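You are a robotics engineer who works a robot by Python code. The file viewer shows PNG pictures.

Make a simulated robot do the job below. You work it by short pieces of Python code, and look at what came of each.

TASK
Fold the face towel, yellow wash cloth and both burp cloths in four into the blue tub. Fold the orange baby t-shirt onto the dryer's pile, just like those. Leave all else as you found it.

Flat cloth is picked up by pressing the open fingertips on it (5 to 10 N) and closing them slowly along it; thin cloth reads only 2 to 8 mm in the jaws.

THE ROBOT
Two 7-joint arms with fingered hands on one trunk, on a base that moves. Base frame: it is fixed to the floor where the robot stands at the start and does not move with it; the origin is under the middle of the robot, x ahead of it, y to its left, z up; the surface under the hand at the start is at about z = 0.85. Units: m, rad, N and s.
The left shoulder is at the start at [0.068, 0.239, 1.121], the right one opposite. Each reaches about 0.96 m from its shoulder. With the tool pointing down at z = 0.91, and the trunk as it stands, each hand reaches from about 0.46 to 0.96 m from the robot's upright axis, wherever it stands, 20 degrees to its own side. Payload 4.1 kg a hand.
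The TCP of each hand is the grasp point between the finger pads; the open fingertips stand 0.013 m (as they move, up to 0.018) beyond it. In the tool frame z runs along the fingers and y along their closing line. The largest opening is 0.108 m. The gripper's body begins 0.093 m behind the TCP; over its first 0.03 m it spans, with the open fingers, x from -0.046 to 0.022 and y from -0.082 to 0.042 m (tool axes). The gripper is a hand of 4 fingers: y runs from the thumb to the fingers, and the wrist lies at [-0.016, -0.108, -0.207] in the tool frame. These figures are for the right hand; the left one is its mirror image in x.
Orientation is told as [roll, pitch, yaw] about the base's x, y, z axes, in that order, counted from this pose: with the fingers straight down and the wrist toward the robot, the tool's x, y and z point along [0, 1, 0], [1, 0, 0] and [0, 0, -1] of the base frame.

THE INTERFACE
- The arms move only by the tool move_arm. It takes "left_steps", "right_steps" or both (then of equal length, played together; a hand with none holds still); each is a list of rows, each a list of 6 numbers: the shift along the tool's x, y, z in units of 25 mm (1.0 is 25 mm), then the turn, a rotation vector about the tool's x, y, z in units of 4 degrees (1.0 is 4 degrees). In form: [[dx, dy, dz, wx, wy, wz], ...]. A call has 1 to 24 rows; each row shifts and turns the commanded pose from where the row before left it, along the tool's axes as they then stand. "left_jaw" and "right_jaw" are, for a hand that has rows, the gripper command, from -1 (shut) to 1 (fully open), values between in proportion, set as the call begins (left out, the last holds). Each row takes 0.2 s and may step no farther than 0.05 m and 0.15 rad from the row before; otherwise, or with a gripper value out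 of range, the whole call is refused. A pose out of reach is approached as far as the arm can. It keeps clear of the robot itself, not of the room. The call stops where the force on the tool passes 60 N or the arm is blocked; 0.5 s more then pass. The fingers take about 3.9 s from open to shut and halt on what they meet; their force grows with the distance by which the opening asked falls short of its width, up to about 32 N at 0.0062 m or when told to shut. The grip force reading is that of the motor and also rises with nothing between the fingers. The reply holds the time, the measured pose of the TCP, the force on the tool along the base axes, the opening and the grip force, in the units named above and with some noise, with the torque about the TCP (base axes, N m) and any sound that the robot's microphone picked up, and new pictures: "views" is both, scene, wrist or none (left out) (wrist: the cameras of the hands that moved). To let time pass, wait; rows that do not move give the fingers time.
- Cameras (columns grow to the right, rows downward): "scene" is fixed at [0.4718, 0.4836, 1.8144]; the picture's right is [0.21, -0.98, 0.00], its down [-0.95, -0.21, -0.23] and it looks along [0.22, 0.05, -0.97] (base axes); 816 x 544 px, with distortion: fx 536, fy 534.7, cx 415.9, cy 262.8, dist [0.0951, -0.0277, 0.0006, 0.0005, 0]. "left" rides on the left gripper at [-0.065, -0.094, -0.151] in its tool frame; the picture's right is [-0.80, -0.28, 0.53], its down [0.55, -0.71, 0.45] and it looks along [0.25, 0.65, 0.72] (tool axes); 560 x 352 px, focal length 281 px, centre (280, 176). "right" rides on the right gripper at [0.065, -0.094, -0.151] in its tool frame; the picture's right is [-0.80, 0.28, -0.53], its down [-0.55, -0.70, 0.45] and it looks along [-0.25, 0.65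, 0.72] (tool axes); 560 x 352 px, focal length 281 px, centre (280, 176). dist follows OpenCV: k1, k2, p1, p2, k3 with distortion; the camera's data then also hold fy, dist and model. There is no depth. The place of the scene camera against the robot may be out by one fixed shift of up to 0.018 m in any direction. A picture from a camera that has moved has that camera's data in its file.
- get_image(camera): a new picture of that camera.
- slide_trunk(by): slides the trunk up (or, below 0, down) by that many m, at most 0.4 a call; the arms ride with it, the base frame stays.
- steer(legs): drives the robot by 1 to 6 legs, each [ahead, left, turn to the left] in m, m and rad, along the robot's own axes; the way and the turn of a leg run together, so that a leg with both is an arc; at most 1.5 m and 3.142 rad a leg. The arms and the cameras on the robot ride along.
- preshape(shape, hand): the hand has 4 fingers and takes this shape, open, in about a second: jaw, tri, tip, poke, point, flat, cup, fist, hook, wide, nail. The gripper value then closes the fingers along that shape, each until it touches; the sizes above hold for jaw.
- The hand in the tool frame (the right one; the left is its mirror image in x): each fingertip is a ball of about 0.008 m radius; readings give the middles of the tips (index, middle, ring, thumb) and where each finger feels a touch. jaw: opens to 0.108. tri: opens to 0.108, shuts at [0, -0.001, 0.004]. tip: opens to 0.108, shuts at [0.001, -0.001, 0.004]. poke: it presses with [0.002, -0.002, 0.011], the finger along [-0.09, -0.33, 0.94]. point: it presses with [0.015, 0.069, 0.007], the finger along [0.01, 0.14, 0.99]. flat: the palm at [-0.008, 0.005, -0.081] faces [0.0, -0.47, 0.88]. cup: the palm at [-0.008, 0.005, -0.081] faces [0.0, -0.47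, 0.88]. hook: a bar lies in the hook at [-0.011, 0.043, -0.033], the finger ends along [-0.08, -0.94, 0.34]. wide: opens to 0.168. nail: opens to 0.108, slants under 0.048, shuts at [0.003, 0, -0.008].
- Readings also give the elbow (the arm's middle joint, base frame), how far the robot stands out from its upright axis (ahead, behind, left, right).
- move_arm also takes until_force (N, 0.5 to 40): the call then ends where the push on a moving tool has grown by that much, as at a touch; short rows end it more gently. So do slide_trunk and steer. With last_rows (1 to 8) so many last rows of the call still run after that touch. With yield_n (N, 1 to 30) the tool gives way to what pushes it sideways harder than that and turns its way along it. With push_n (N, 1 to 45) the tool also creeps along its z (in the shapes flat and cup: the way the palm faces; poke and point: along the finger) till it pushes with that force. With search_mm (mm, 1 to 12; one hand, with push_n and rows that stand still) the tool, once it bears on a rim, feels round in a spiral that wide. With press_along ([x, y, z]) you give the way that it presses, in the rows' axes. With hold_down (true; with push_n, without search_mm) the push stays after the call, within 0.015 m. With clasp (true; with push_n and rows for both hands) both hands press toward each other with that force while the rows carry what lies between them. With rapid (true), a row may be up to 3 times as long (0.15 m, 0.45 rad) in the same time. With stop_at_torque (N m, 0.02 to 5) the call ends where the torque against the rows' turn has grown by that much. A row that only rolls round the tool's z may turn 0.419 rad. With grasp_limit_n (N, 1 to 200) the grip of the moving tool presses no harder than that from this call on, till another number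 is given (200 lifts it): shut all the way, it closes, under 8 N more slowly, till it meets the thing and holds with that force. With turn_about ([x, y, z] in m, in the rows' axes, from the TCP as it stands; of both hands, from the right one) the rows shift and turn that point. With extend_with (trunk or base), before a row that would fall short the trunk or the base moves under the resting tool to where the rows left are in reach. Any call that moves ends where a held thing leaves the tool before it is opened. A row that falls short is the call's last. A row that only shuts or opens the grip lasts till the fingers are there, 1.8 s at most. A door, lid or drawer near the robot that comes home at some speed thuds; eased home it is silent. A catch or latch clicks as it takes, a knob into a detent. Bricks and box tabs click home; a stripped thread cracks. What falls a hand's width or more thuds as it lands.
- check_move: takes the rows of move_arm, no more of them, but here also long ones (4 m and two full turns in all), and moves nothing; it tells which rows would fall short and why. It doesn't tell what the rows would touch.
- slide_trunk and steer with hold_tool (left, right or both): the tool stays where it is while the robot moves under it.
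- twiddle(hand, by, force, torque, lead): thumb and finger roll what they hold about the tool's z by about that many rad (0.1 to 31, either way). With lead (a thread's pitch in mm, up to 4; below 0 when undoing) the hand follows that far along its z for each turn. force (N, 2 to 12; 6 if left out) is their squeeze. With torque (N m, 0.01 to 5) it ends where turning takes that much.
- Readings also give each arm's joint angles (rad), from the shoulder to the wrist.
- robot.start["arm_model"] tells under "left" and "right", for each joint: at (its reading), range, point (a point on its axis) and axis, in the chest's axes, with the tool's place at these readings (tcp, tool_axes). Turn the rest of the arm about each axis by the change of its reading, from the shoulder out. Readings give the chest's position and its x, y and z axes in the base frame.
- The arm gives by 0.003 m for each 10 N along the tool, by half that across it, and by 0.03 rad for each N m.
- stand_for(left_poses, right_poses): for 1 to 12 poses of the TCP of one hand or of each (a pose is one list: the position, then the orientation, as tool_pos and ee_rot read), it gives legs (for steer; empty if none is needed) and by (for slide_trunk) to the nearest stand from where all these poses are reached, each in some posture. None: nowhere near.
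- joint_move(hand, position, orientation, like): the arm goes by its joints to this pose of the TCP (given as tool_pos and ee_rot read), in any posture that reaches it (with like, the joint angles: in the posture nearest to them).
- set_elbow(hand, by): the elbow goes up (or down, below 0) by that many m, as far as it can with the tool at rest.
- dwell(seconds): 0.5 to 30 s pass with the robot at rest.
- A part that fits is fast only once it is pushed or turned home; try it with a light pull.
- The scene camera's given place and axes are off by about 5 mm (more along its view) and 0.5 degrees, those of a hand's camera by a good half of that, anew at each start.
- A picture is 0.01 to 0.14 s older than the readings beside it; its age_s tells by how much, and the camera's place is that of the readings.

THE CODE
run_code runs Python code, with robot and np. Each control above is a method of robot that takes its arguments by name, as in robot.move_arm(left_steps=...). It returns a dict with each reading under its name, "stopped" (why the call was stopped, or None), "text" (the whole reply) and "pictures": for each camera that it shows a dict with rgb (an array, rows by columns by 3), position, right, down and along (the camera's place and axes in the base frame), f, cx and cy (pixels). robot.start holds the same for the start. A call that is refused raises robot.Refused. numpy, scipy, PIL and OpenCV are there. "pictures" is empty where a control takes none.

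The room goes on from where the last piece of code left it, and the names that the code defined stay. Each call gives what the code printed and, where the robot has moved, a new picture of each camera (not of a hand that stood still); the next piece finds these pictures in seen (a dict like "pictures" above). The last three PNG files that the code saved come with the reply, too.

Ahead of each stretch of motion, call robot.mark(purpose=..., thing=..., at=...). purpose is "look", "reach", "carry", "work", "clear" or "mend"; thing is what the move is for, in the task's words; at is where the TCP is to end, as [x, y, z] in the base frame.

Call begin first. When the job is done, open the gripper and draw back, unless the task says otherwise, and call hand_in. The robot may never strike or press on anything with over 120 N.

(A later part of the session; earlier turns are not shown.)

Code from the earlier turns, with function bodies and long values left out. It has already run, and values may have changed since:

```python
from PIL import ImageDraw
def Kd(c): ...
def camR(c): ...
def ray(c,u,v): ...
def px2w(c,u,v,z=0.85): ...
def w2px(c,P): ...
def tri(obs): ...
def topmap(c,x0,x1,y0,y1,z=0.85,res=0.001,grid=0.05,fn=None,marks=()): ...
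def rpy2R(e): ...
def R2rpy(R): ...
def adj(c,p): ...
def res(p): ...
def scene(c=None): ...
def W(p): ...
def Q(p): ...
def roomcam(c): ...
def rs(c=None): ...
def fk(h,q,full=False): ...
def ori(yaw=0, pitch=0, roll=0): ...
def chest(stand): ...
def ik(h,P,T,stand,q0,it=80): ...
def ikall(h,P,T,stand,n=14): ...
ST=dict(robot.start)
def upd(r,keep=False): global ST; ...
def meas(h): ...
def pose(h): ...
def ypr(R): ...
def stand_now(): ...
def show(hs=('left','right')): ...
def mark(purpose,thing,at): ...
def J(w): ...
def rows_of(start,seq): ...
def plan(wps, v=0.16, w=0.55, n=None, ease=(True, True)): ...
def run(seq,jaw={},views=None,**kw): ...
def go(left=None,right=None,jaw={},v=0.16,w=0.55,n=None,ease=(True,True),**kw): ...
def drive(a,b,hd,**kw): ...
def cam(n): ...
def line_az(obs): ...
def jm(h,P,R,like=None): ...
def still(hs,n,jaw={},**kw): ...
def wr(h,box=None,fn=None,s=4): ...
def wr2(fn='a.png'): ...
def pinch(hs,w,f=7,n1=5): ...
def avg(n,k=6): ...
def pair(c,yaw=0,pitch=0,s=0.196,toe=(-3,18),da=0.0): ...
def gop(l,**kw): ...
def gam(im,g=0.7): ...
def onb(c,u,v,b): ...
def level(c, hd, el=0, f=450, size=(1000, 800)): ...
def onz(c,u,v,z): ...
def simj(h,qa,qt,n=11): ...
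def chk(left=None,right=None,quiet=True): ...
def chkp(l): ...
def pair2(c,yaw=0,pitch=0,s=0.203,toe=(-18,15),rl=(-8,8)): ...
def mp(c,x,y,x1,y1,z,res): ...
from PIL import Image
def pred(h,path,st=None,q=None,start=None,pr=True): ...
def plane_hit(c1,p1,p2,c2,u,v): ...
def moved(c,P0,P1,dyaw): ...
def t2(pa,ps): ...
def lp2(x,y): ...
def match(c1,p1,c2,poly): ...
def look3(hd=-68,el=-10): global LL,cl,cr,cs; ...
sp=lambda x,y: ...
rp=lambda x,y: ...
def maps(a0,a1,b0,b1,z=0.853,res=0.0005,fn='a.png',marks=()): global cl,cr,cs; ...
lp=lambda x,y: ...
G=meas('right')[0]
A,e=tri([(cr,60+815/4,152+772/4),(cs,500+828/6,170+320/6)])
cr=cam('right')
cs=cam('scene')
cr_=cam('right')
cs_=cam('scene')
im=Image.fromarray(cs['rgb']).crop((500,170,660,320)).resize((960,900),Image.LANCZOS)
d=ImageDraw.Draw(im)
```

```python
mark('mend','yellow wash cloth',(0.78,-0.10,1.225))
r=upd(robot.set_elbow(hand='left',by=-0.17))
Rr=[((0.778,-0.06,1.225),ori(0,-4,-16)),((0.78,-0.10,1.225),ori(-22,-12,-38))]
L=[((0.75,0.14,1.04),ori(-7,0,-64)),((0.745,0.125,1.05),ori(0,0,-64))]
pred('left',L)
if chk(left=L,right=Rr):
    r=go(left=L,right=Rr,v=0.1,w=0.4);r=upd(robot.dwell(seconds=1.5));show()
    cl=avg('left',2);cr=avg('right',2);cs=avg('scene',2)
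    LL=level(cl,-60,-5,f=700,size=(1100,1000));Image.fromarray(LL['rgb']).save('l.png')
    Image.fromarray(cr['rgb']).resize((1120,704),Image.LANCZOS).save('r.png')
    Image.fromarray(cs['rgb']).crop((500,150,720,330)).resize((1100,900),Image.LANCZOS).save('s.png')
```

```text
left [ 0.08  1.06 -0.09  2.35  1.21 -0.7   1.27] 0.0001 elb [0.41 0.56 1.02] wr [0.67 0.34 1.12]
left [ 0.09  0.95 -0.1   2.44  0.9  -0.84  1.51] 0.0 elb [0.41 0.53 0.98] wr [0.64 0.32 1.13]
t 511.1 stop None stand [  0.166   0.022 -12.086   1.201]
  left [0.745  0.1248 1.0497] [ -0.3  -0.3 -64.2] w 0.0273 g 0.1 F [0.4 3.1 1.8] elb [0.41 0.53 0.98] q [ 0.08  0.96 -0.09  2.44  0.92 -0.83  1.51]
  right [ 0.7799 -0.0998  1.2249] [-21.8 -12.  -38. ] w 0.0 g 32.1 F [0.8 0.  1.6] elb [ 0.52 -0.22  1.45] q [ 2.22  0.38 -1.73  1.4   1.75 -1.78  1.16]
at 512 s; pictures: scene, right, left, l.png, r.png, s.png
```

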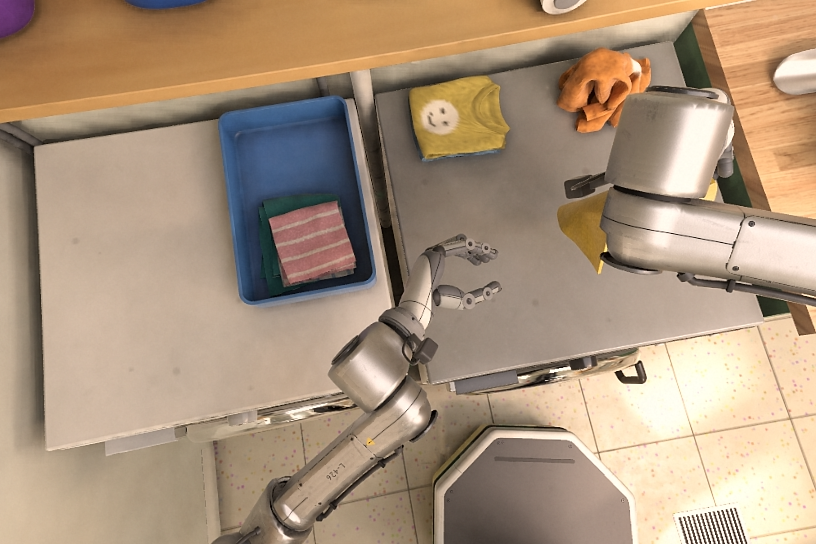

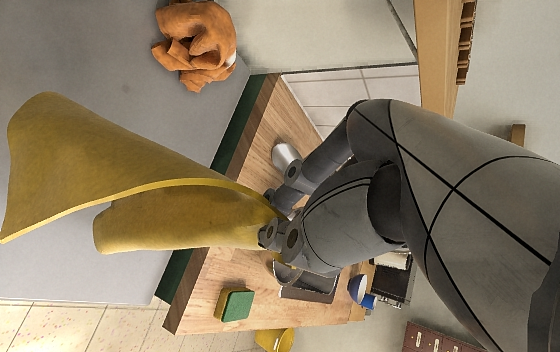

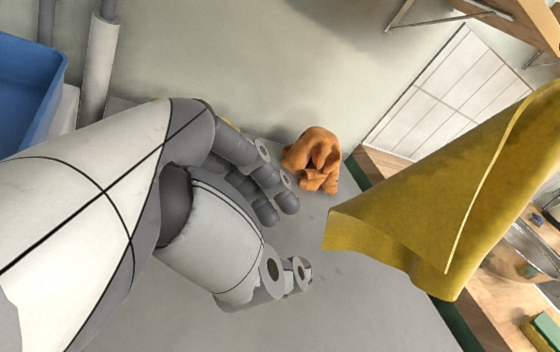

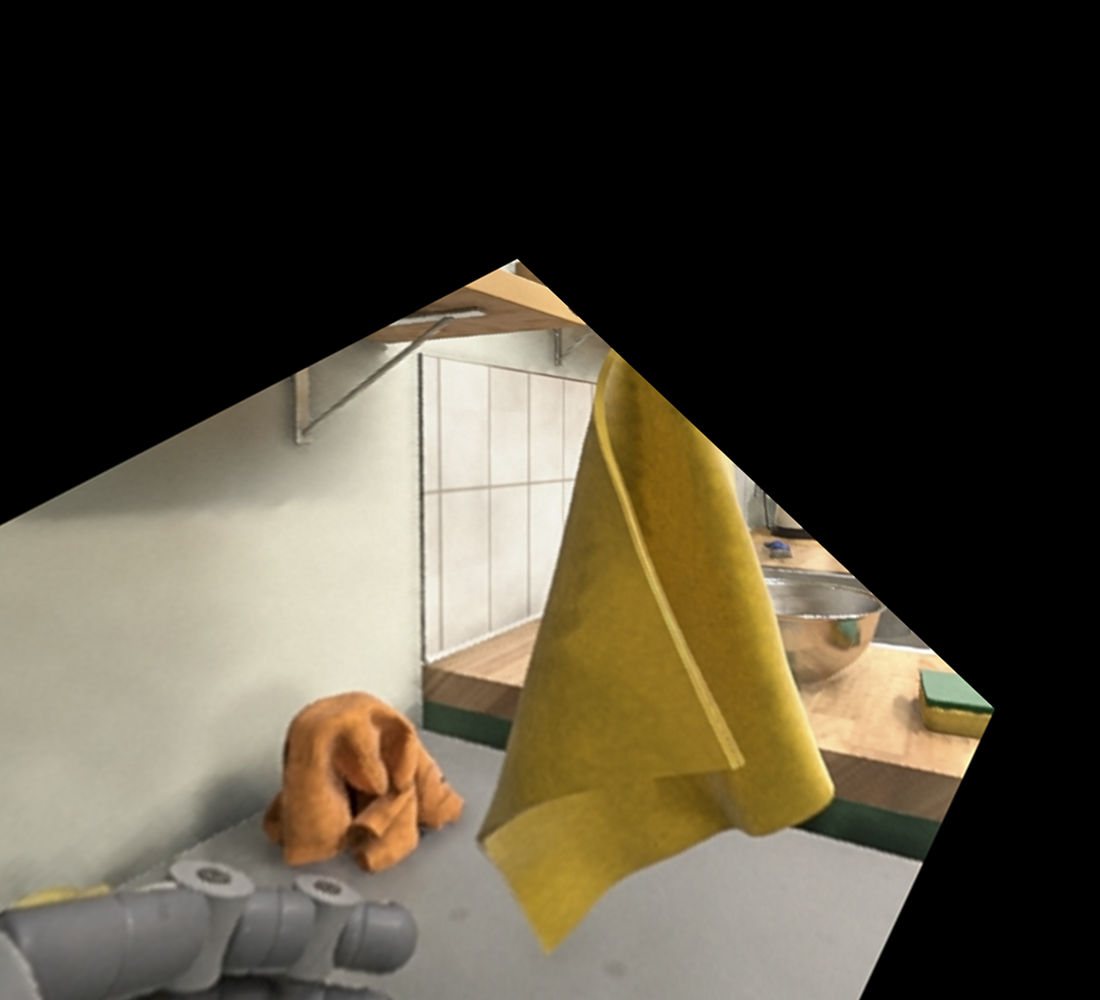

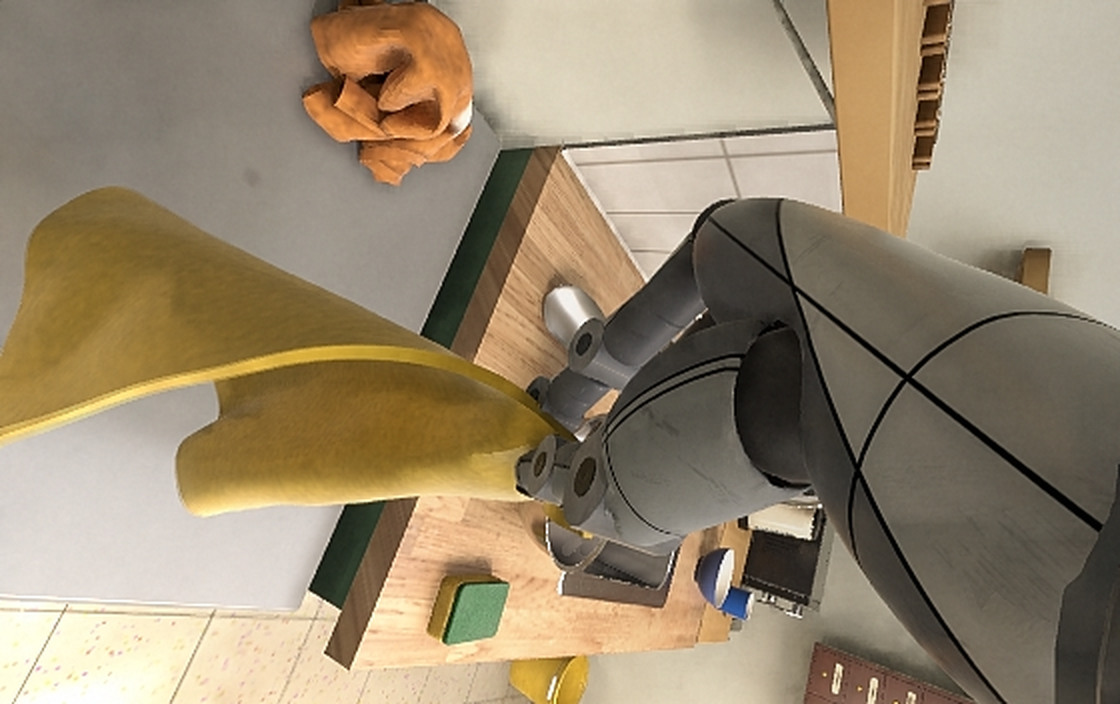

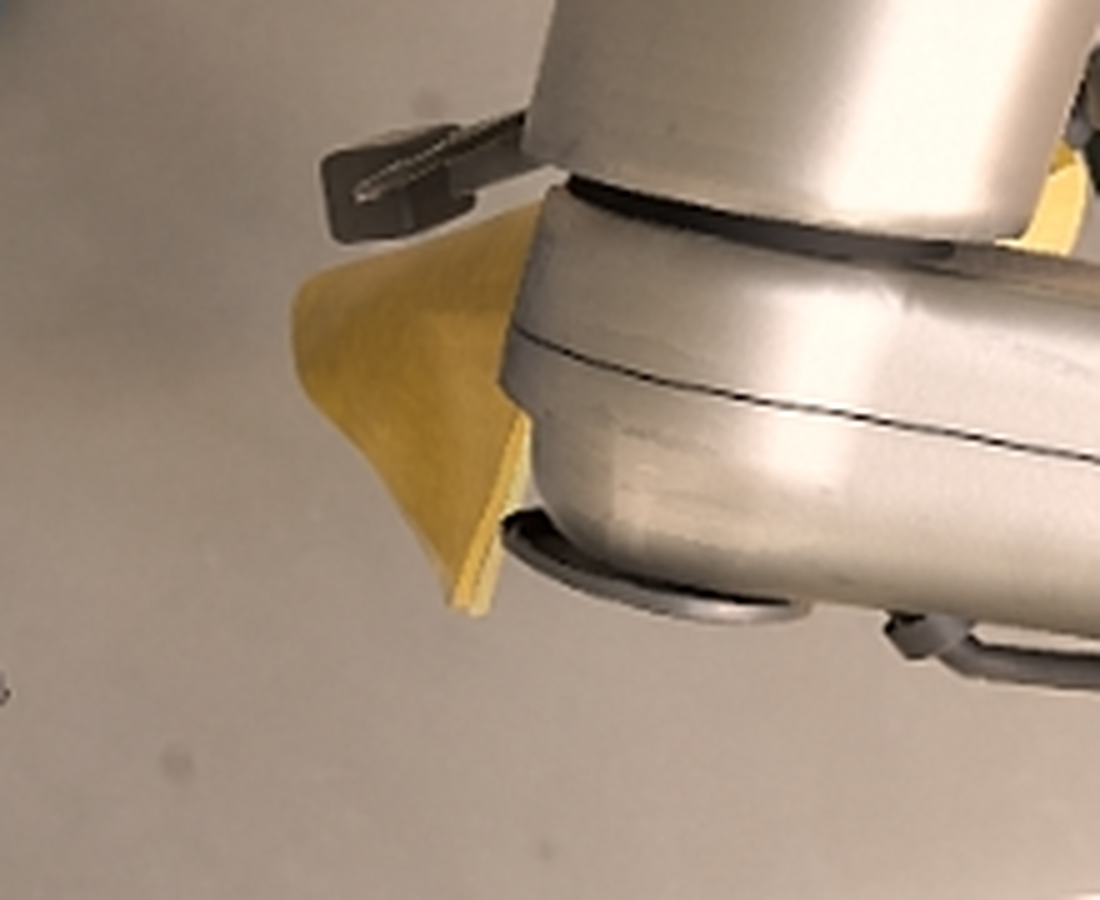

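```python
show()
cl=avg('left',3);cr=avg('right',2);cs=avg('scene',3)
LL=level(cl,-68,-15,f=1000,size=(900,800));Image.fromarray(LL['rgb']).save('l.png')
Image.fromarray(cs['rgb']).crop((540,190,640,290)).resize((900,900),Image.LANCZOS).save('s.png')
```

```text
t 511.1 stop None stand [  0.166   0.022 -12.086   1.201]
  left [0.745  0.1248 1.0497] [ -0.3  -0.3 -64.2] w 0.0273 g 0.1 F [0.4 3.1 1.8] elb [0.41 0.53 0.98] q [ 0.08  0.96 -0.09  2.44  0.92 -0.83  1.51]
  right [ 0.7799 -0.0998  1.2249] [-21.8 -12.  -38. ] w 0.0 g 32.1 F [0.8 0.  1.6] elb [ 0.52 -0.22  1.45] q [ 2.22  0.38 -1.73  1.4   1.75 -1.78  1.16]
at 513 s; pictures: l.png, s.png
```

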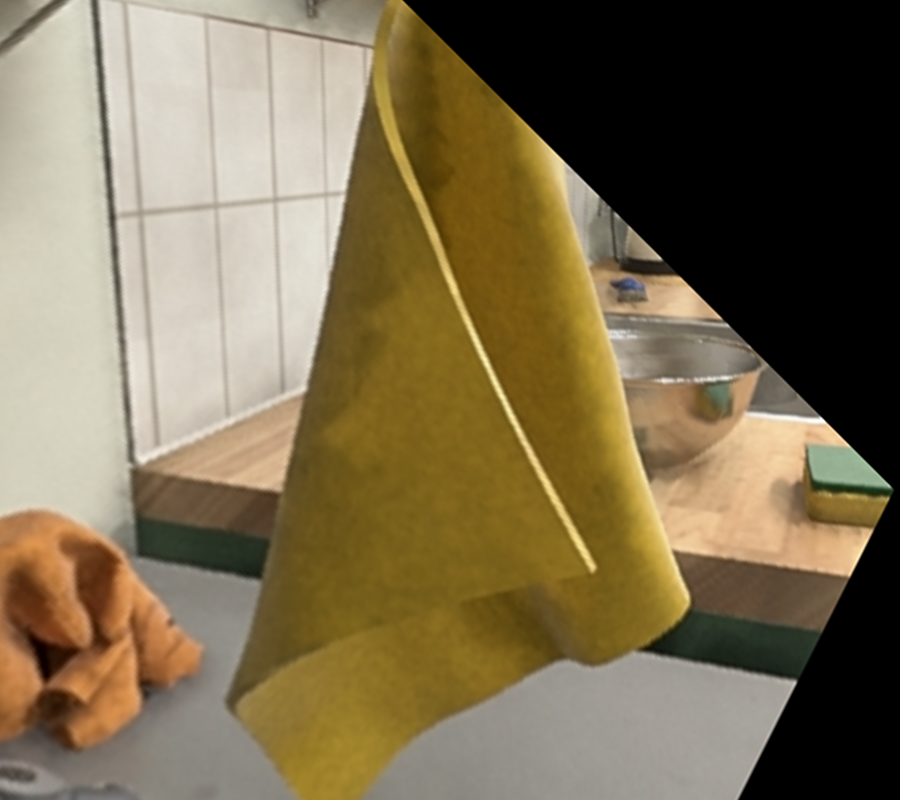

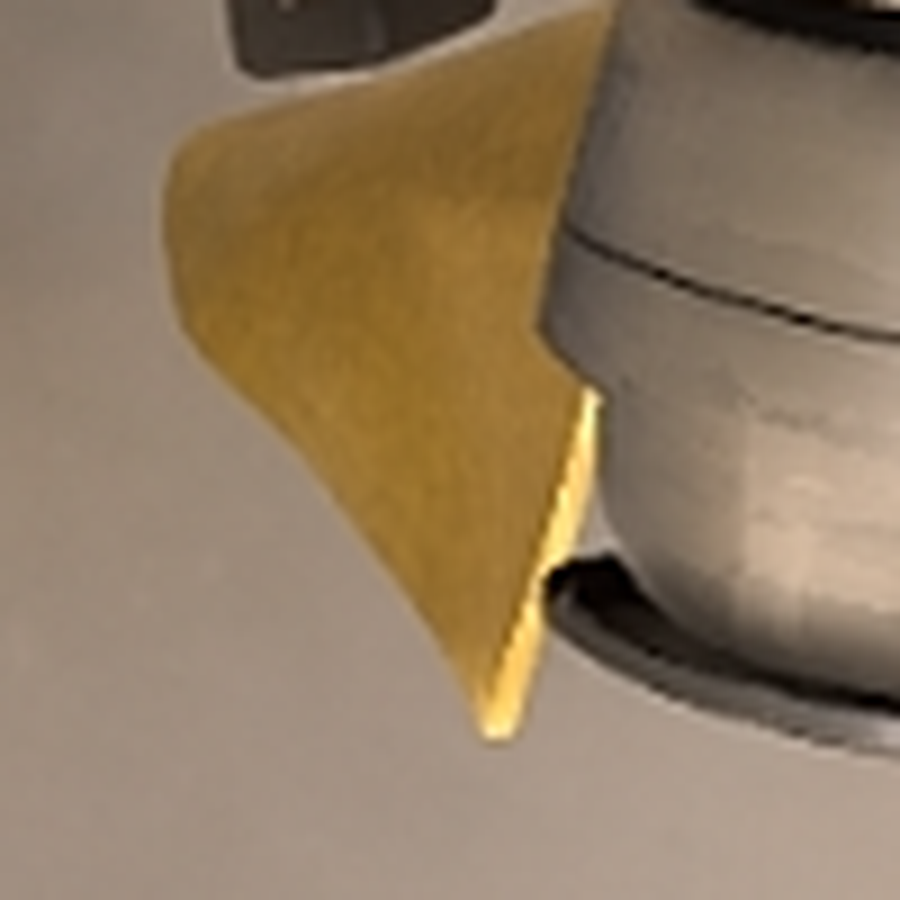

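```python
import time
show(['left','right'])
```

```text
t 511.1 stop None stand [  0.166   0.022 -12.086   1.201]
  left [0.745  0.1248 1.0497] [ -0.3  -0.3 -64.2] w 0.0273 g 0.1 F [0.4 3.1 1.8] elb [0.41 0.53 0.98] q [ 0.08  0.96 -0.09  2.44  0.92 -0.83  1.51]
  right [ 0.7799 -0.0998  1.2249] [-21.8 -12.  -38. ] w 0.0 g 32.1 F [0.8 0.  1.6] elb [ 0.52 -0.22  1.45] q [ 2.22  0.38 -1.73  1.4   1.75 -1.78  1.16]
at 513 s; pictures: none, as the robot has not moved
```

```python
cl=avg('left',3);cr=avg('right',3);cs=avg('scene',4)
LL=level(cl,-68,-15,f=1000,size=(1100,1000));Image.fromarray(LL['rgb']).save('l.png')
Image.fromarray(cs['rgb']).crop((540,190,660,300)).resize((1080,990),Image.LANCZOS).save('s.png')
Image.fromarray(cr['rgb']).resize((1120,704),Image.LANCZOS).save('r.png')
print(tri([(LL,593,572),(cs,540+500/9,190+740/9)]))
print(cl['position'],cr['position'],cs['position'])
```

```text
(array([ 0.7223, -0.0068,  1.0877]), [0.014115082091122732, 0.014115082091122787])
[0.6526 0.2336 1.1745] [0.7644 0.062  1.3223] [0.6014 0.2621 1.8176]
at 513 s; pictures: l.png, s.png, r.png
```

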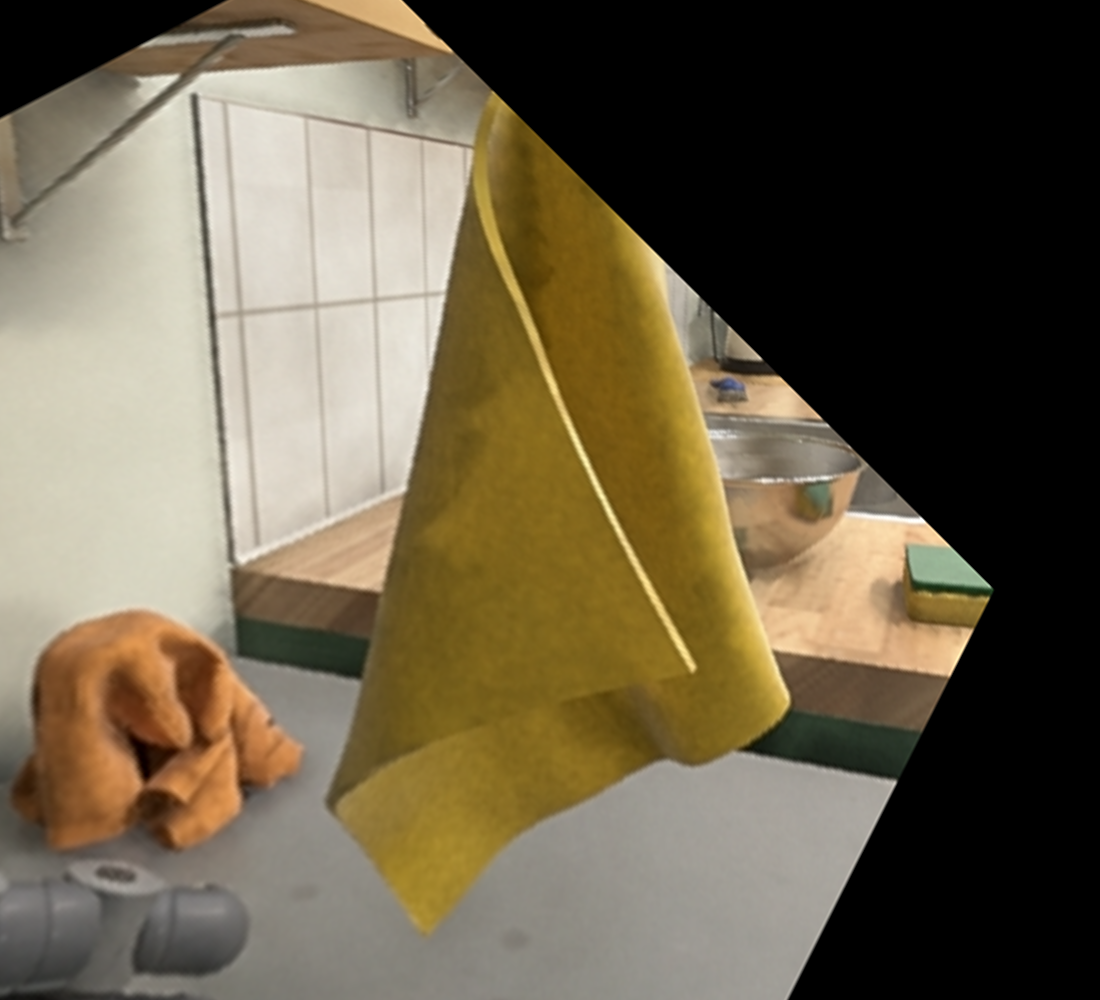

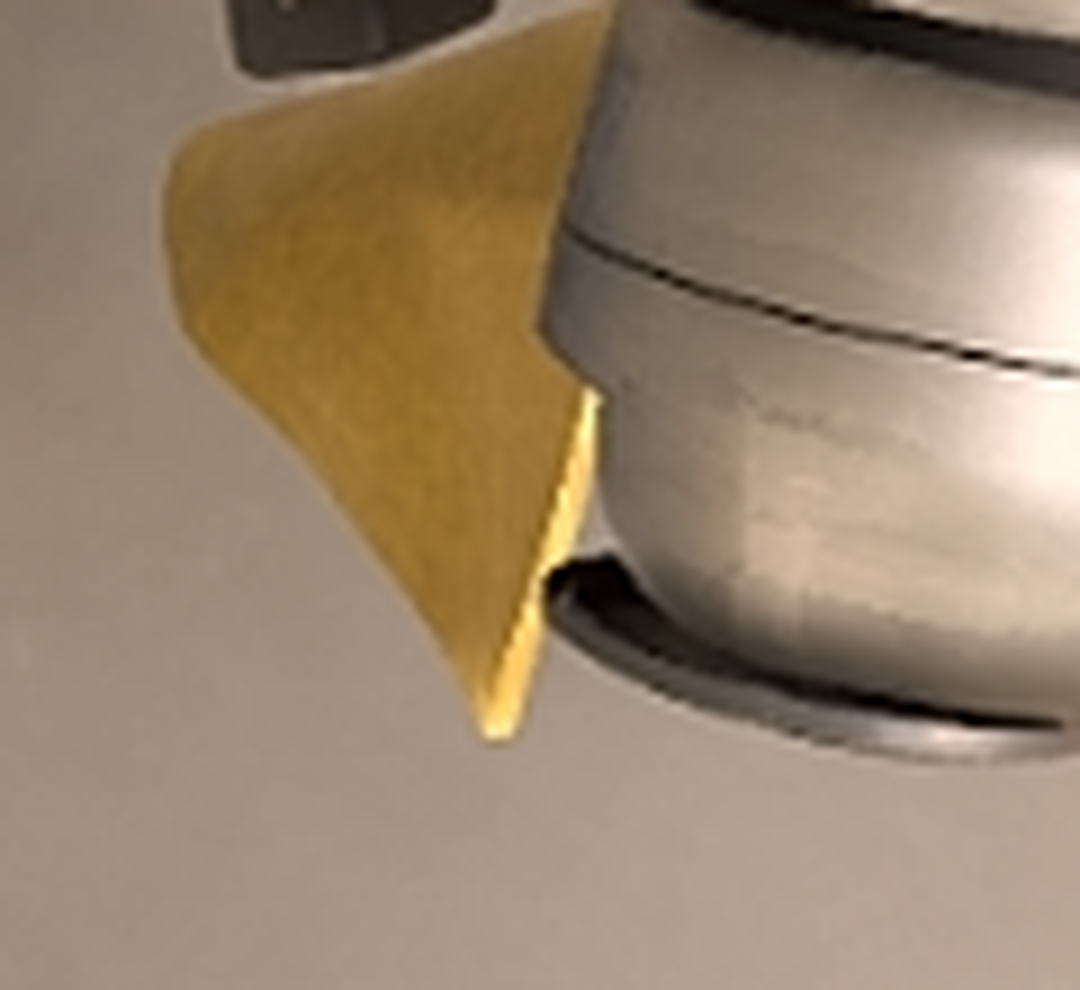

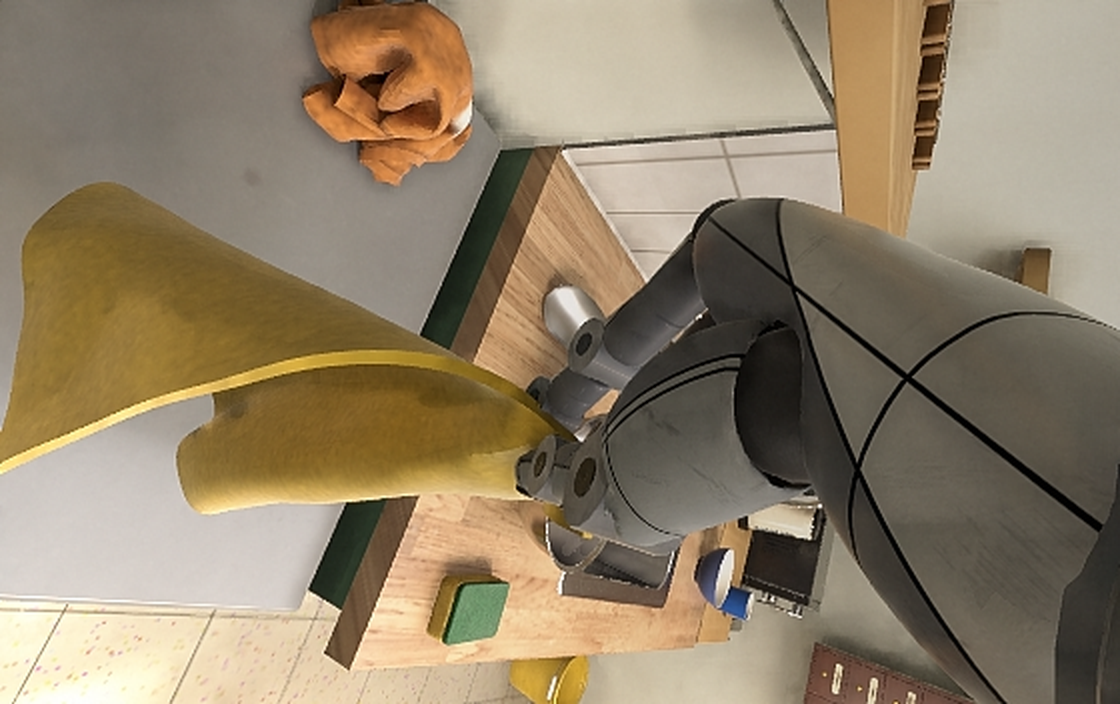

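```python
A,e=tri([(LL,694,669),(cs,540+498/9,190+738/9)]);print('corner',A,e)
sp=lambda u,v:(540+u/9,190+v/9)
bot=[sp(490,735),sp(430,625),sp(300,460),sp(190,330)]
for p in [(640,683),(580,697),(500,725),(400,765)]:
    print('bottom',p,match(LL,p,cs,bot))
top=[sp(500,735),sp(545,560),sp(590,395)]
for p in [(670,625),(640,560),(610,500)]:
    print('top',p,match(LL,p,cs,top))
rt=[(0,235),(60,208),(120,190),(180,179),(230,184)]
for p in [(670,625),(640,560),(610,500),(550,380),(500,260)]:
    print('topR',p,match(LL,p,cr,rt))
print(ST['left_fingertips'])
```

```text
corner [ 0.7133 -0.0234  1.0552] [0.0007760632493044982, 0.0007760632493045594]
bottom (640, 683) (array([ 0.7277, -0.0215,  1.049 ]), 0.0, array([590., 264.]))
bottom (580, 697) (array([ 0.7448, -0.0181,  1.043 ]), 0.0001, array([584., 254.]))
bottom (500, 725) (array([ 0.7683, -0.0125,  1.0321]), 0.0002, array([574., 242.]))
bottom (400, 765) (array([ 0.7988, -0.0048,  1.0163]), 0.0001, array([561., 227.]))
top (670, 625) (array([ 0.7198, -0.023 ,  1.0676]), 0.0001, array([597., 266.]))
top (640, 560) (array([ 0.7286, -0.0221,  1.086 ]), 0.0001, array([599., 258.]))
top (610, 500) (array([ 0.7377, -0.0221,  1.1024]), 0.0002, array([602., 248.]))
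topR (670, 625) (array([ 0.7192, -0.0188,  1.0691]), 0.0005, array([  0., 235.]))
topR (640, 560) (array([ 0.7269, -0.016 ,  1.0881]), 0.0, array([ 10., 230.]))
topR (610, 500) (array([ 0.7357, -0.016 ,  1.1042]), 0.0001, array([ 27., 223.]))
topR (550, 380) (array([ 0.7547, -0.0191,  1.1354]), 0.0, array([ 70., 205.]))
topR (500, 260) (array([ 0.7714, -0.0238,  1.1671]), 0.0, array([120., 190.]))
[[-0.009, 0.0217, 0.0052], [0.0098, 0.0225, 0.0038], [0.028, 0.0232, 0.0], [0.0005, -0.0235, 0.0032]]
at 513 s; pictures: none, as the robot has not moved
```

```python
def chq(left=None,right=None):
    a={h+'_steps':rows_of(pose(h),[(np.array(P,float),pose(h)[1] if R is None else R) for P,R in l]) for h,l in (('left',left),('right',right)) if l is not None}
    return 'every row is in reach' in robot.check_move(**a)['text']
print([ (np.round(j['range'],2)) for j in robot.start['arm_model']['left']['joints']] if 'joints' in robot.start['arm_model']['left'] else robot.start['arm_model']['left'].keys())
P0,R0=meas('right');A=np.array([0.7133,-0.021,1.055])
for Pr in [(0.78,-0.10,1.225),(0.80,-0.14,1.225),(0.80,-0.04,1.225),(0.80,0.04,1.225)]:
    out=[]
    for y,p,r in [(-35,-12,-38),(-45,-12,-38),(-55,-12,-38),(-55,-18,-30),(-65,-18,-30),(-65,-22,-25),(-75,-22,-25)]:
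        out.append(int(chq(right=[(Pr,ori(y,p,r))])))
    print(Pr,out)
for Pl in [(0.73,-0.02,1.055),(0.77,-0.02,1.055),(0.77,-0.07,1.055),(0.77,0.04,1.055),(0.77,0.11,1.055)]:
    out=[]
    for y,r in [(20,-64),(30,-64),(40,-64),(50,-64),(60,-64),(40,-45),(50,-45),(60,-45),(70,-45)]:
        R=ori(y,0,r);Pp=np.array(Pl)-R[:,2]*0.05
        out.append(int(chq(left=[(Pp,R),(Pl,R)])))
    print('L',Pl,out)
```

```text
dict_keys(['at', 'range', 'point', 'axis', 'slides', 'tcp', 'tool_axes'])
(0.78, -0.1, 1.225) [1, 1, 1, 1, 1, 1, 1]
(0.8, -0.14, 1.225) [1, 1, 1, 1, 1, 1, 1]
(0.8, -0.04, 1.225) [0, 0, 0, 0, 0, 0, 0]
(0.8, 0.04, 1.225) [0, 0, 0, 0, 0, 0, 0]
L (0.73, -0.02, 1.055) [0, 0, 0, 0, 0, 0, 0, 0, 0]
L (0.77, -0.02, 1.055) [1, 0, 0, 0, 0, 0, 0, 0, 0]
L (0.77, -0.07, 1.055) [1, 1, 0, 0, 0, 0, 0, 0, 0]
L (0.77, 0.04, 1.055) [1, 0, 0, 0, 0, 0, 0, 0, 0]
L (0.77, 0.11, 1.055) [1, 0, 0, 0, 0, 0, 0, 0, 0]
at 513 s; pictures: scene
```

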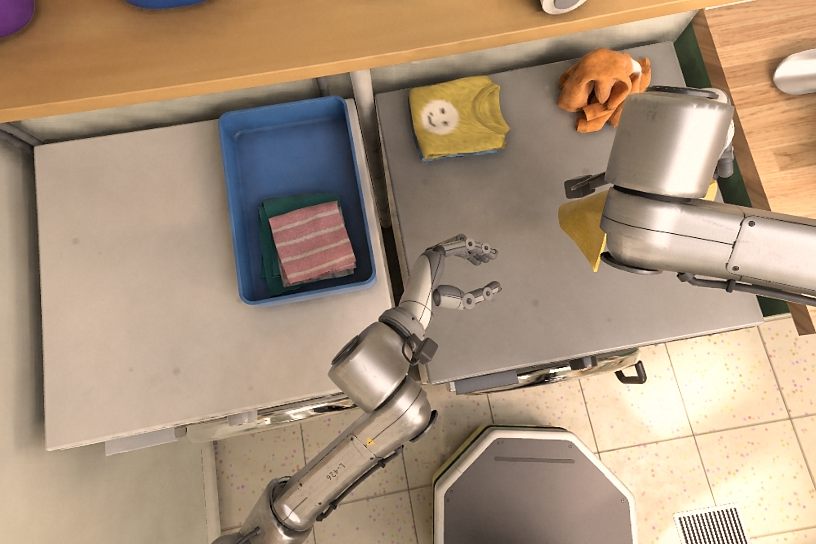

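```python
print(np.round(robot.start['arm_model']['left']['range'],2));print(np.round(robot.start['arm_model']['right']['range'],2))
for Pr in [(0.77,-0.12,1.225),(0.76,-0.14,1.225),(0.75,-0.15,1.22)]:
  for y,p,r in [(-65,-12,-38),(-72,-12,-38),(-72,-16,-34),(-80,-16,-34),(-80,-22,-25)]:
    ok=chq(right=[(Pr,ori(y,p,r))]);print(Pr,y,p,r,ok,end=' ')
    pred('right',[(Pr,ori(y,p,r))])
for Pl in [(0.78,-0.03,1.055),(0.78,-0.05,1.055),(0.80,-0.05,1.055)]:
    out=[]
    for y,p,r in [(20,0,-64),(25,0,-64),(30,0,-64),(35,0,-64),(30,0,-75),(35,0,-75),(35,0,-50)]:
        R=ori(y,p,r);Pp=np.array(Pl)-R[:,2]*0.05
        out.append(int(chq(left=[(Pp,R),(Pl,R)])))
    print('L',Pl,out)
```

```text
[[-1.15  2.97]
 [-0.4   2.57]
 [-2.57  2.57]
 [ 0.03  2.51]
 [-2.86  2.86]
 [-2.01  2.01]
 [-3.    3.  ]]
[[-1.15  2.97]
 [-0.4   2.57]
 [-2.57  2.57]
 [ 0.03  2.51]
 [-2.86  2.86]
 [-2.01  2.01]
 [-3.    3.  ]]
(0.77, -0.12, 1.225) -65 -12 -38 True right [ 2.3   0.12 -2.22  0.88  2.37 -1.96  1.36] 0.0004 elb [ 0.52 -0.13  1.43] wr [ 0.84 -0.01  1.42]
(0.77, -0.12, 1.225) -72 -12 -38 False right [ 2.3   0.   -2.52  0.71  2.64 -1.96  1.3 ] 0.0125 elb [ 0.52 -0.09  1.41] wr [ 0.86 -0.02  1.42]
(0.77, -0.12, 1.225) -72 -16 -34 True right [ 2.29  0.16 -2.23  0.85  2.47 -1.96  1.47] 0.0011 elb [ 0.53 -0.14  1.43] wr [ 0.85 -0.04  1.43]
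(0.77, -0.12, 1.225) -80 -16 -34 False right [ 2.3   0.05 -2.51  0.7   2.74 -1.96  1.44] 0.0152 elb [ 0.53 -0.11  1.42] wr [ 0.86 -0.05  1.43]
(0.77, -0.12, 1.225) -80 -22 -25 True right [ 2.19  0.4  -1.81  1.04  2.29 -1.96  1.88] 0.0001 elb [ 0.53 -0.23  1.44] wr [ 0.84 -0.08  1.45]
(0.76, -0.14, 1.225) -65 -12 -38 True right [ 2.29  0.24 -2.1   1.03  2.27 -1.96  1.45] 0.0002 elb [ 0.52 -0.17  1.45] wr [ 0.83 -0.03  1.42]
(0.76, -0.14, 1.225) -72 -12 -38 True right [ 2.32  0.15 -2.31  0.91  2.47 -1.96  1.42] 0.0007 elb [ 0.52 -0.14  1.44] wr [ 0.85 -0.04  1.42]
(0.76, -0.14, 1.225) -72 -16 -34 True right [ 2.27  0.28 -2.08  1.    2.35 -1.96  1.56] 0.0002 elb [ 0.52 -0.18  1.45] wr [ 0.84 -0.06  1.43]
(0.76, -0.14, 1.225) -80 -16 -34 True right [ 2.31  0.2  -2.29  0.89  2.56 -1.96  1.56] 0.0015 elb [ 0.52 -0.15  1.44] wr [ 0.85 -0.07  1.43]
(0.76, -0.14, 1.225) -80 -22 -25 True right [ 2.17  0.48 -1.78  1.14  2.26 -1.95  1.92] 0.0001 elb [ 0.52 -0.26  1.44] wr [ 0.83 -0.1   1.45]
(0.75, -0.15, 1.22) -65 -12 -38 True right [ 2.27  0.31 -2.03  1.14  2.22 -1.96  1.52] 0.0002 elb [ 0.52 -0.19  1.45] wr [ 0.82 -0.04  1.41]
(0.75, -0.15, 1.22) -72 -12 -38 True right [ 2.3   0.25 -2.18  1.04  2.38 -1.96  1.52] 0.0002 elb [ 0.52 -0.17  1.45] wr [ 0.84 -0.05  1.41]
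(0.75, -0.15, 1.22) -72 -16 -34 True right [ 2.25  0.36 -2.    1.11  2.3  -1.96  1.64] 0.0002 elb [ 0.52 -0.21  1.45] wr [ 0.83 -0.07  1.42]
(0.75, -0.15, 1.22) -80 -16 -34 True right [ 2.29  0.3  -2.14  1.03  2.45 -1.96  1.67] 0.0002 elb [ 0.52 -0.19  1.45] wr [ 0.84 -0.08  1.42]
(0.75, -0.15, 1.22) -80 -22 -25 True right [ 2.17  0.53 -1.77  1.23  2.26 -1.93  1.95] 0.0001 elb [ 0.52 -0.28  1.45] wr [ 0.82 -0.11  1.44]
L (0.78, -0.03, 1.055) [1, 1, 1, 0, 1, 1, 0]
L (0.78, -0.05, 1.055) [1, 1, 1, 1, 1, 1, 1]
L (0.8, -0.05, 1.055) [1, 1, 1, 1, 1, 1, 1]
at 513 s; pictures: scene
```

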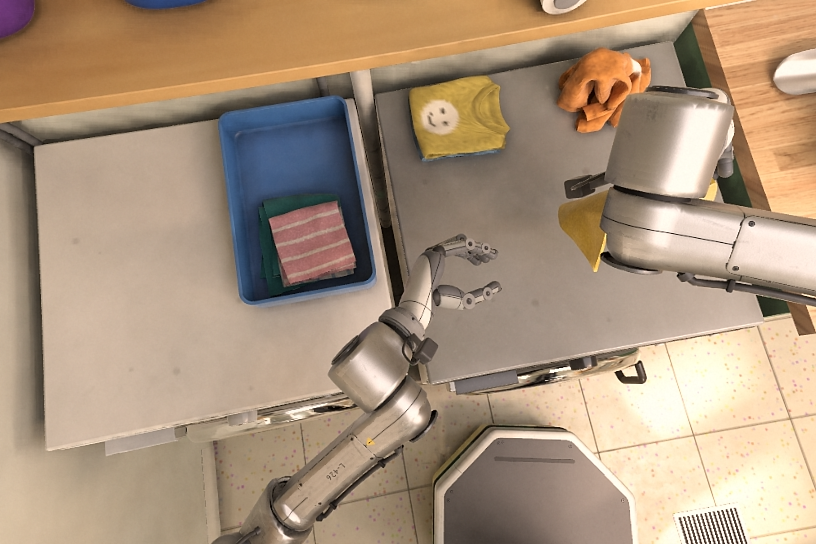

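```python
Rr=[((0.76,-0.15,1.225),ori(-72,-16,-34))]
for Ll in ([((0.75,0.012,1.07),ori(26,0,-68))],[((0.755,0.012,1.07),ori(22,0,-70))],[((0.76,0.02,1.07),ori(18,0,-70))]):
    if chq(left=Ll,right=Rr): break
print(Ll[0][0],ypr(Ll[0][1]))
if chk(left=Ll,right=Rr):
    mark('reach','yellow wash cloth',Ll[0][0])
    go(left=Ll,right=Rr,v=0.08,w=0.4);upd(robot.dwell(seconds=0.8),keep=True);show()
    look3(-50,-20)
```

```text
(0.75, 0.012, 1.07) [ 26.  -0. -68.]
t 517.3 stop None stand [  0.166   0.022 -12.086   1.201]
  left [0.7509 0.0119 1.07  ] [ 26.3   0.2 -67.7] w 0.0273 g 0.1 F [0.6 3.9 3. ] elb [0.48 0.36 0.89] q [ 0.36  0.51 -0.58  2.49 -0.12 -1.41  2.05]
  right [ 0.7596 -0.1502  1.2251] [-72.2 -15.9 -34.3] w 0.0 g 31.7 F [-1.   1.  -0.3] elb [ 0.52 -0.2   1.45] q [ 2.24  0.32 -2.    1.03  2.28 -1.99  1.61]
at 519 s; pictures: scene, right, left, l.png, r.png, s.png
```

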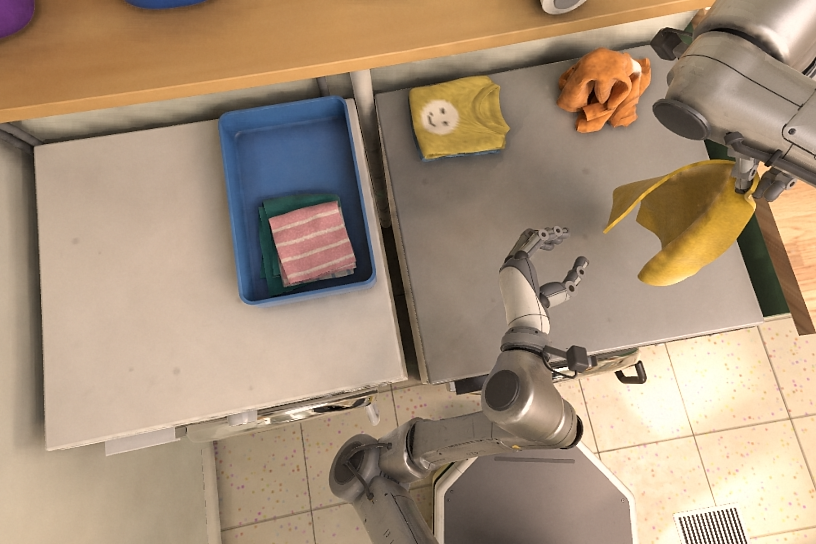

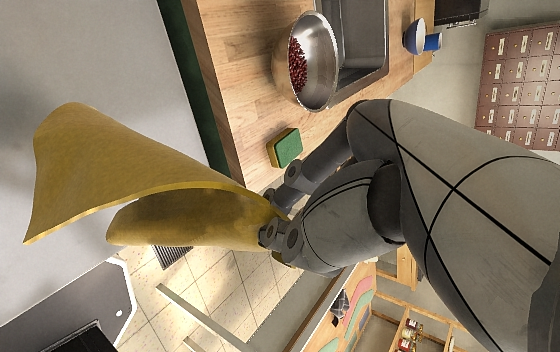

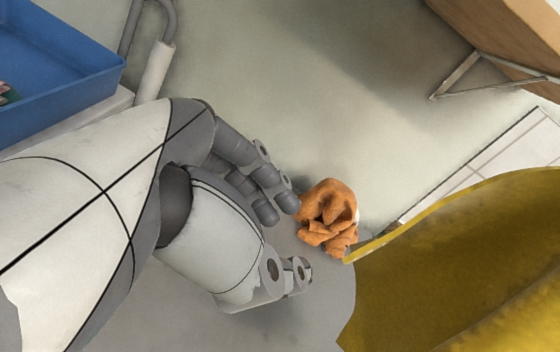

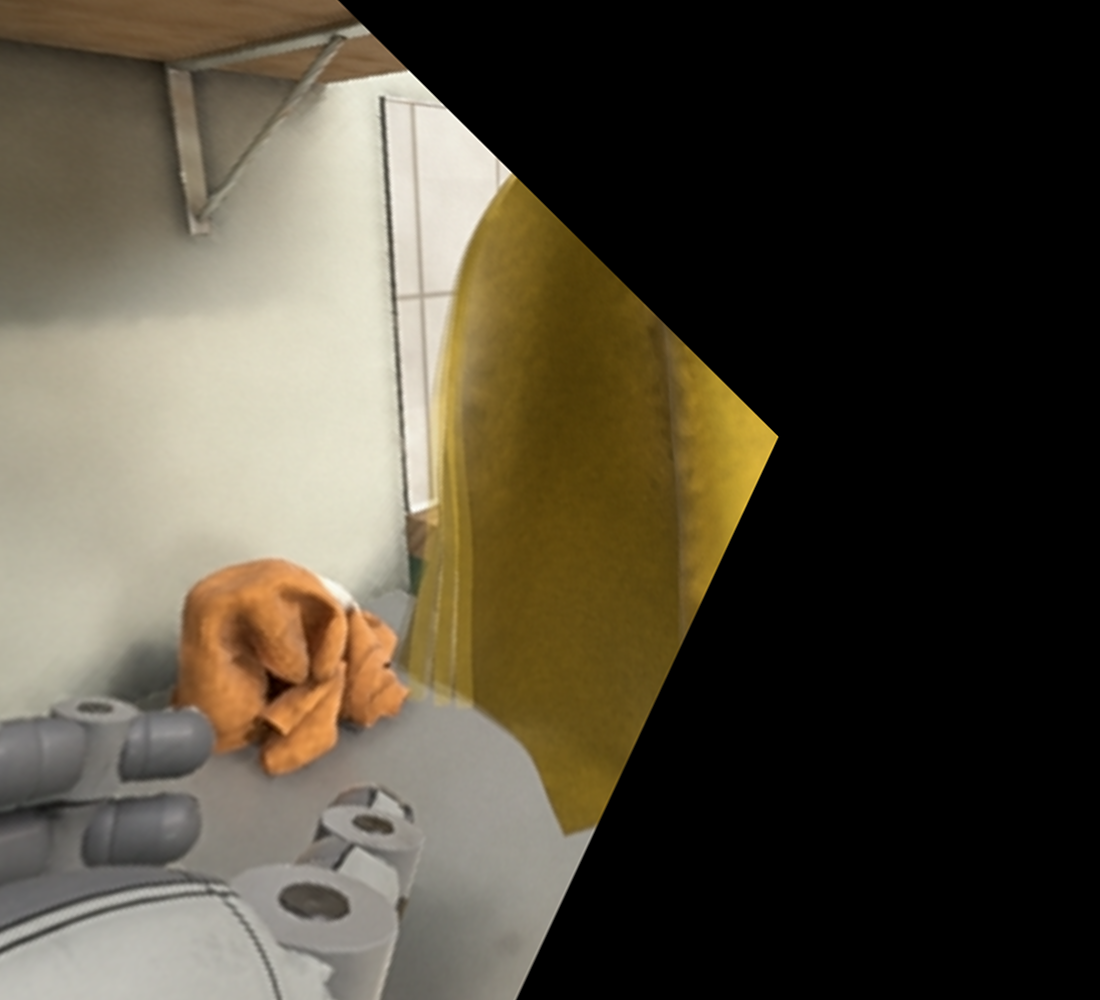

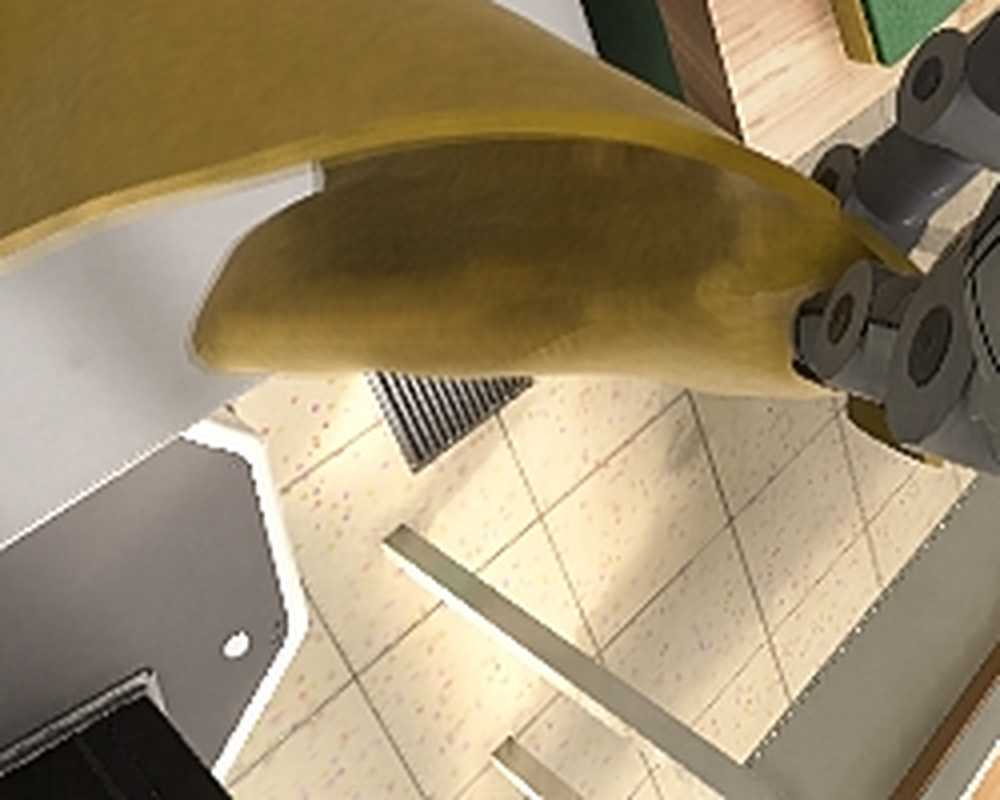

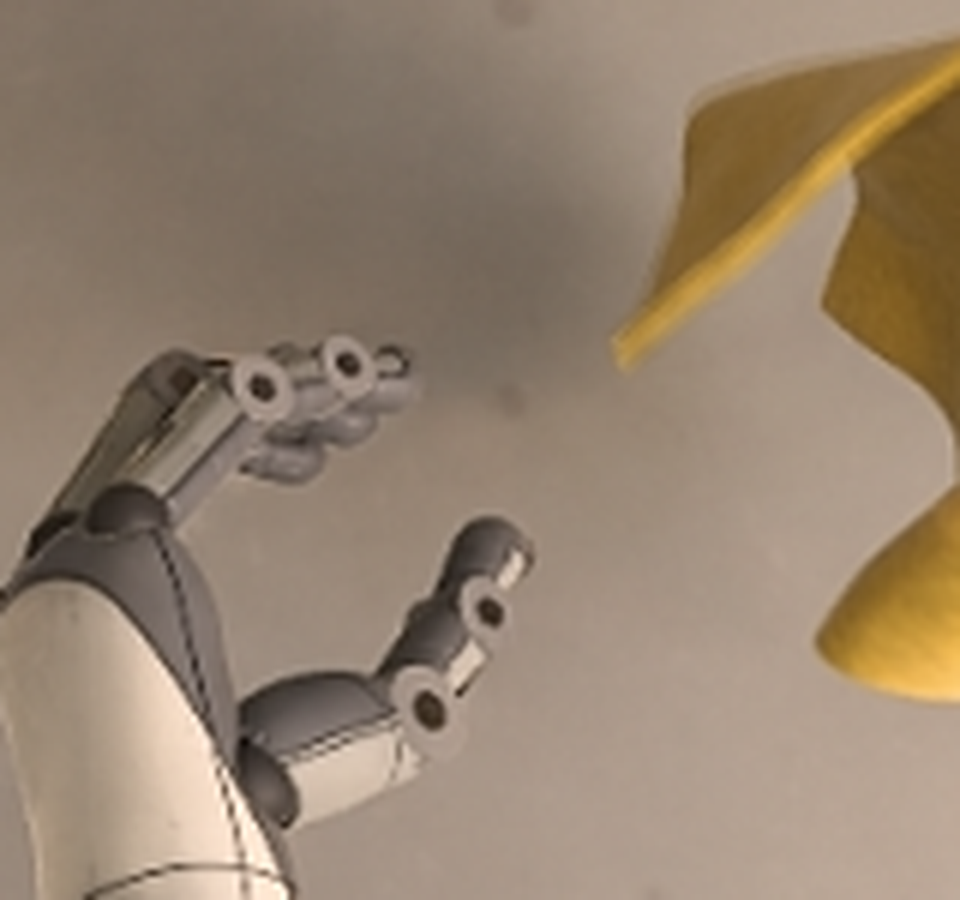

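```python
time.sleep(1.5)
cl=cam('left');cr=cam('right');cs=cam('scene')
LL=level(cl,-45,-25,f=900,size=(1100,1000));Image.fromarray(LL['rgb']).save('l.png')
Image.fromarray(cr['rgb']).crop((0,90,250,290)).resize((1000,800),Image.LANCZOS).save('r.png')
Image.fromarray(cs['rgb']).crop((540,160,700,300)).resize((960,840),Image.LANCZOS).save('s.png')
```

```text
at 520 s; pictures: l.png, r.png, s.png
```

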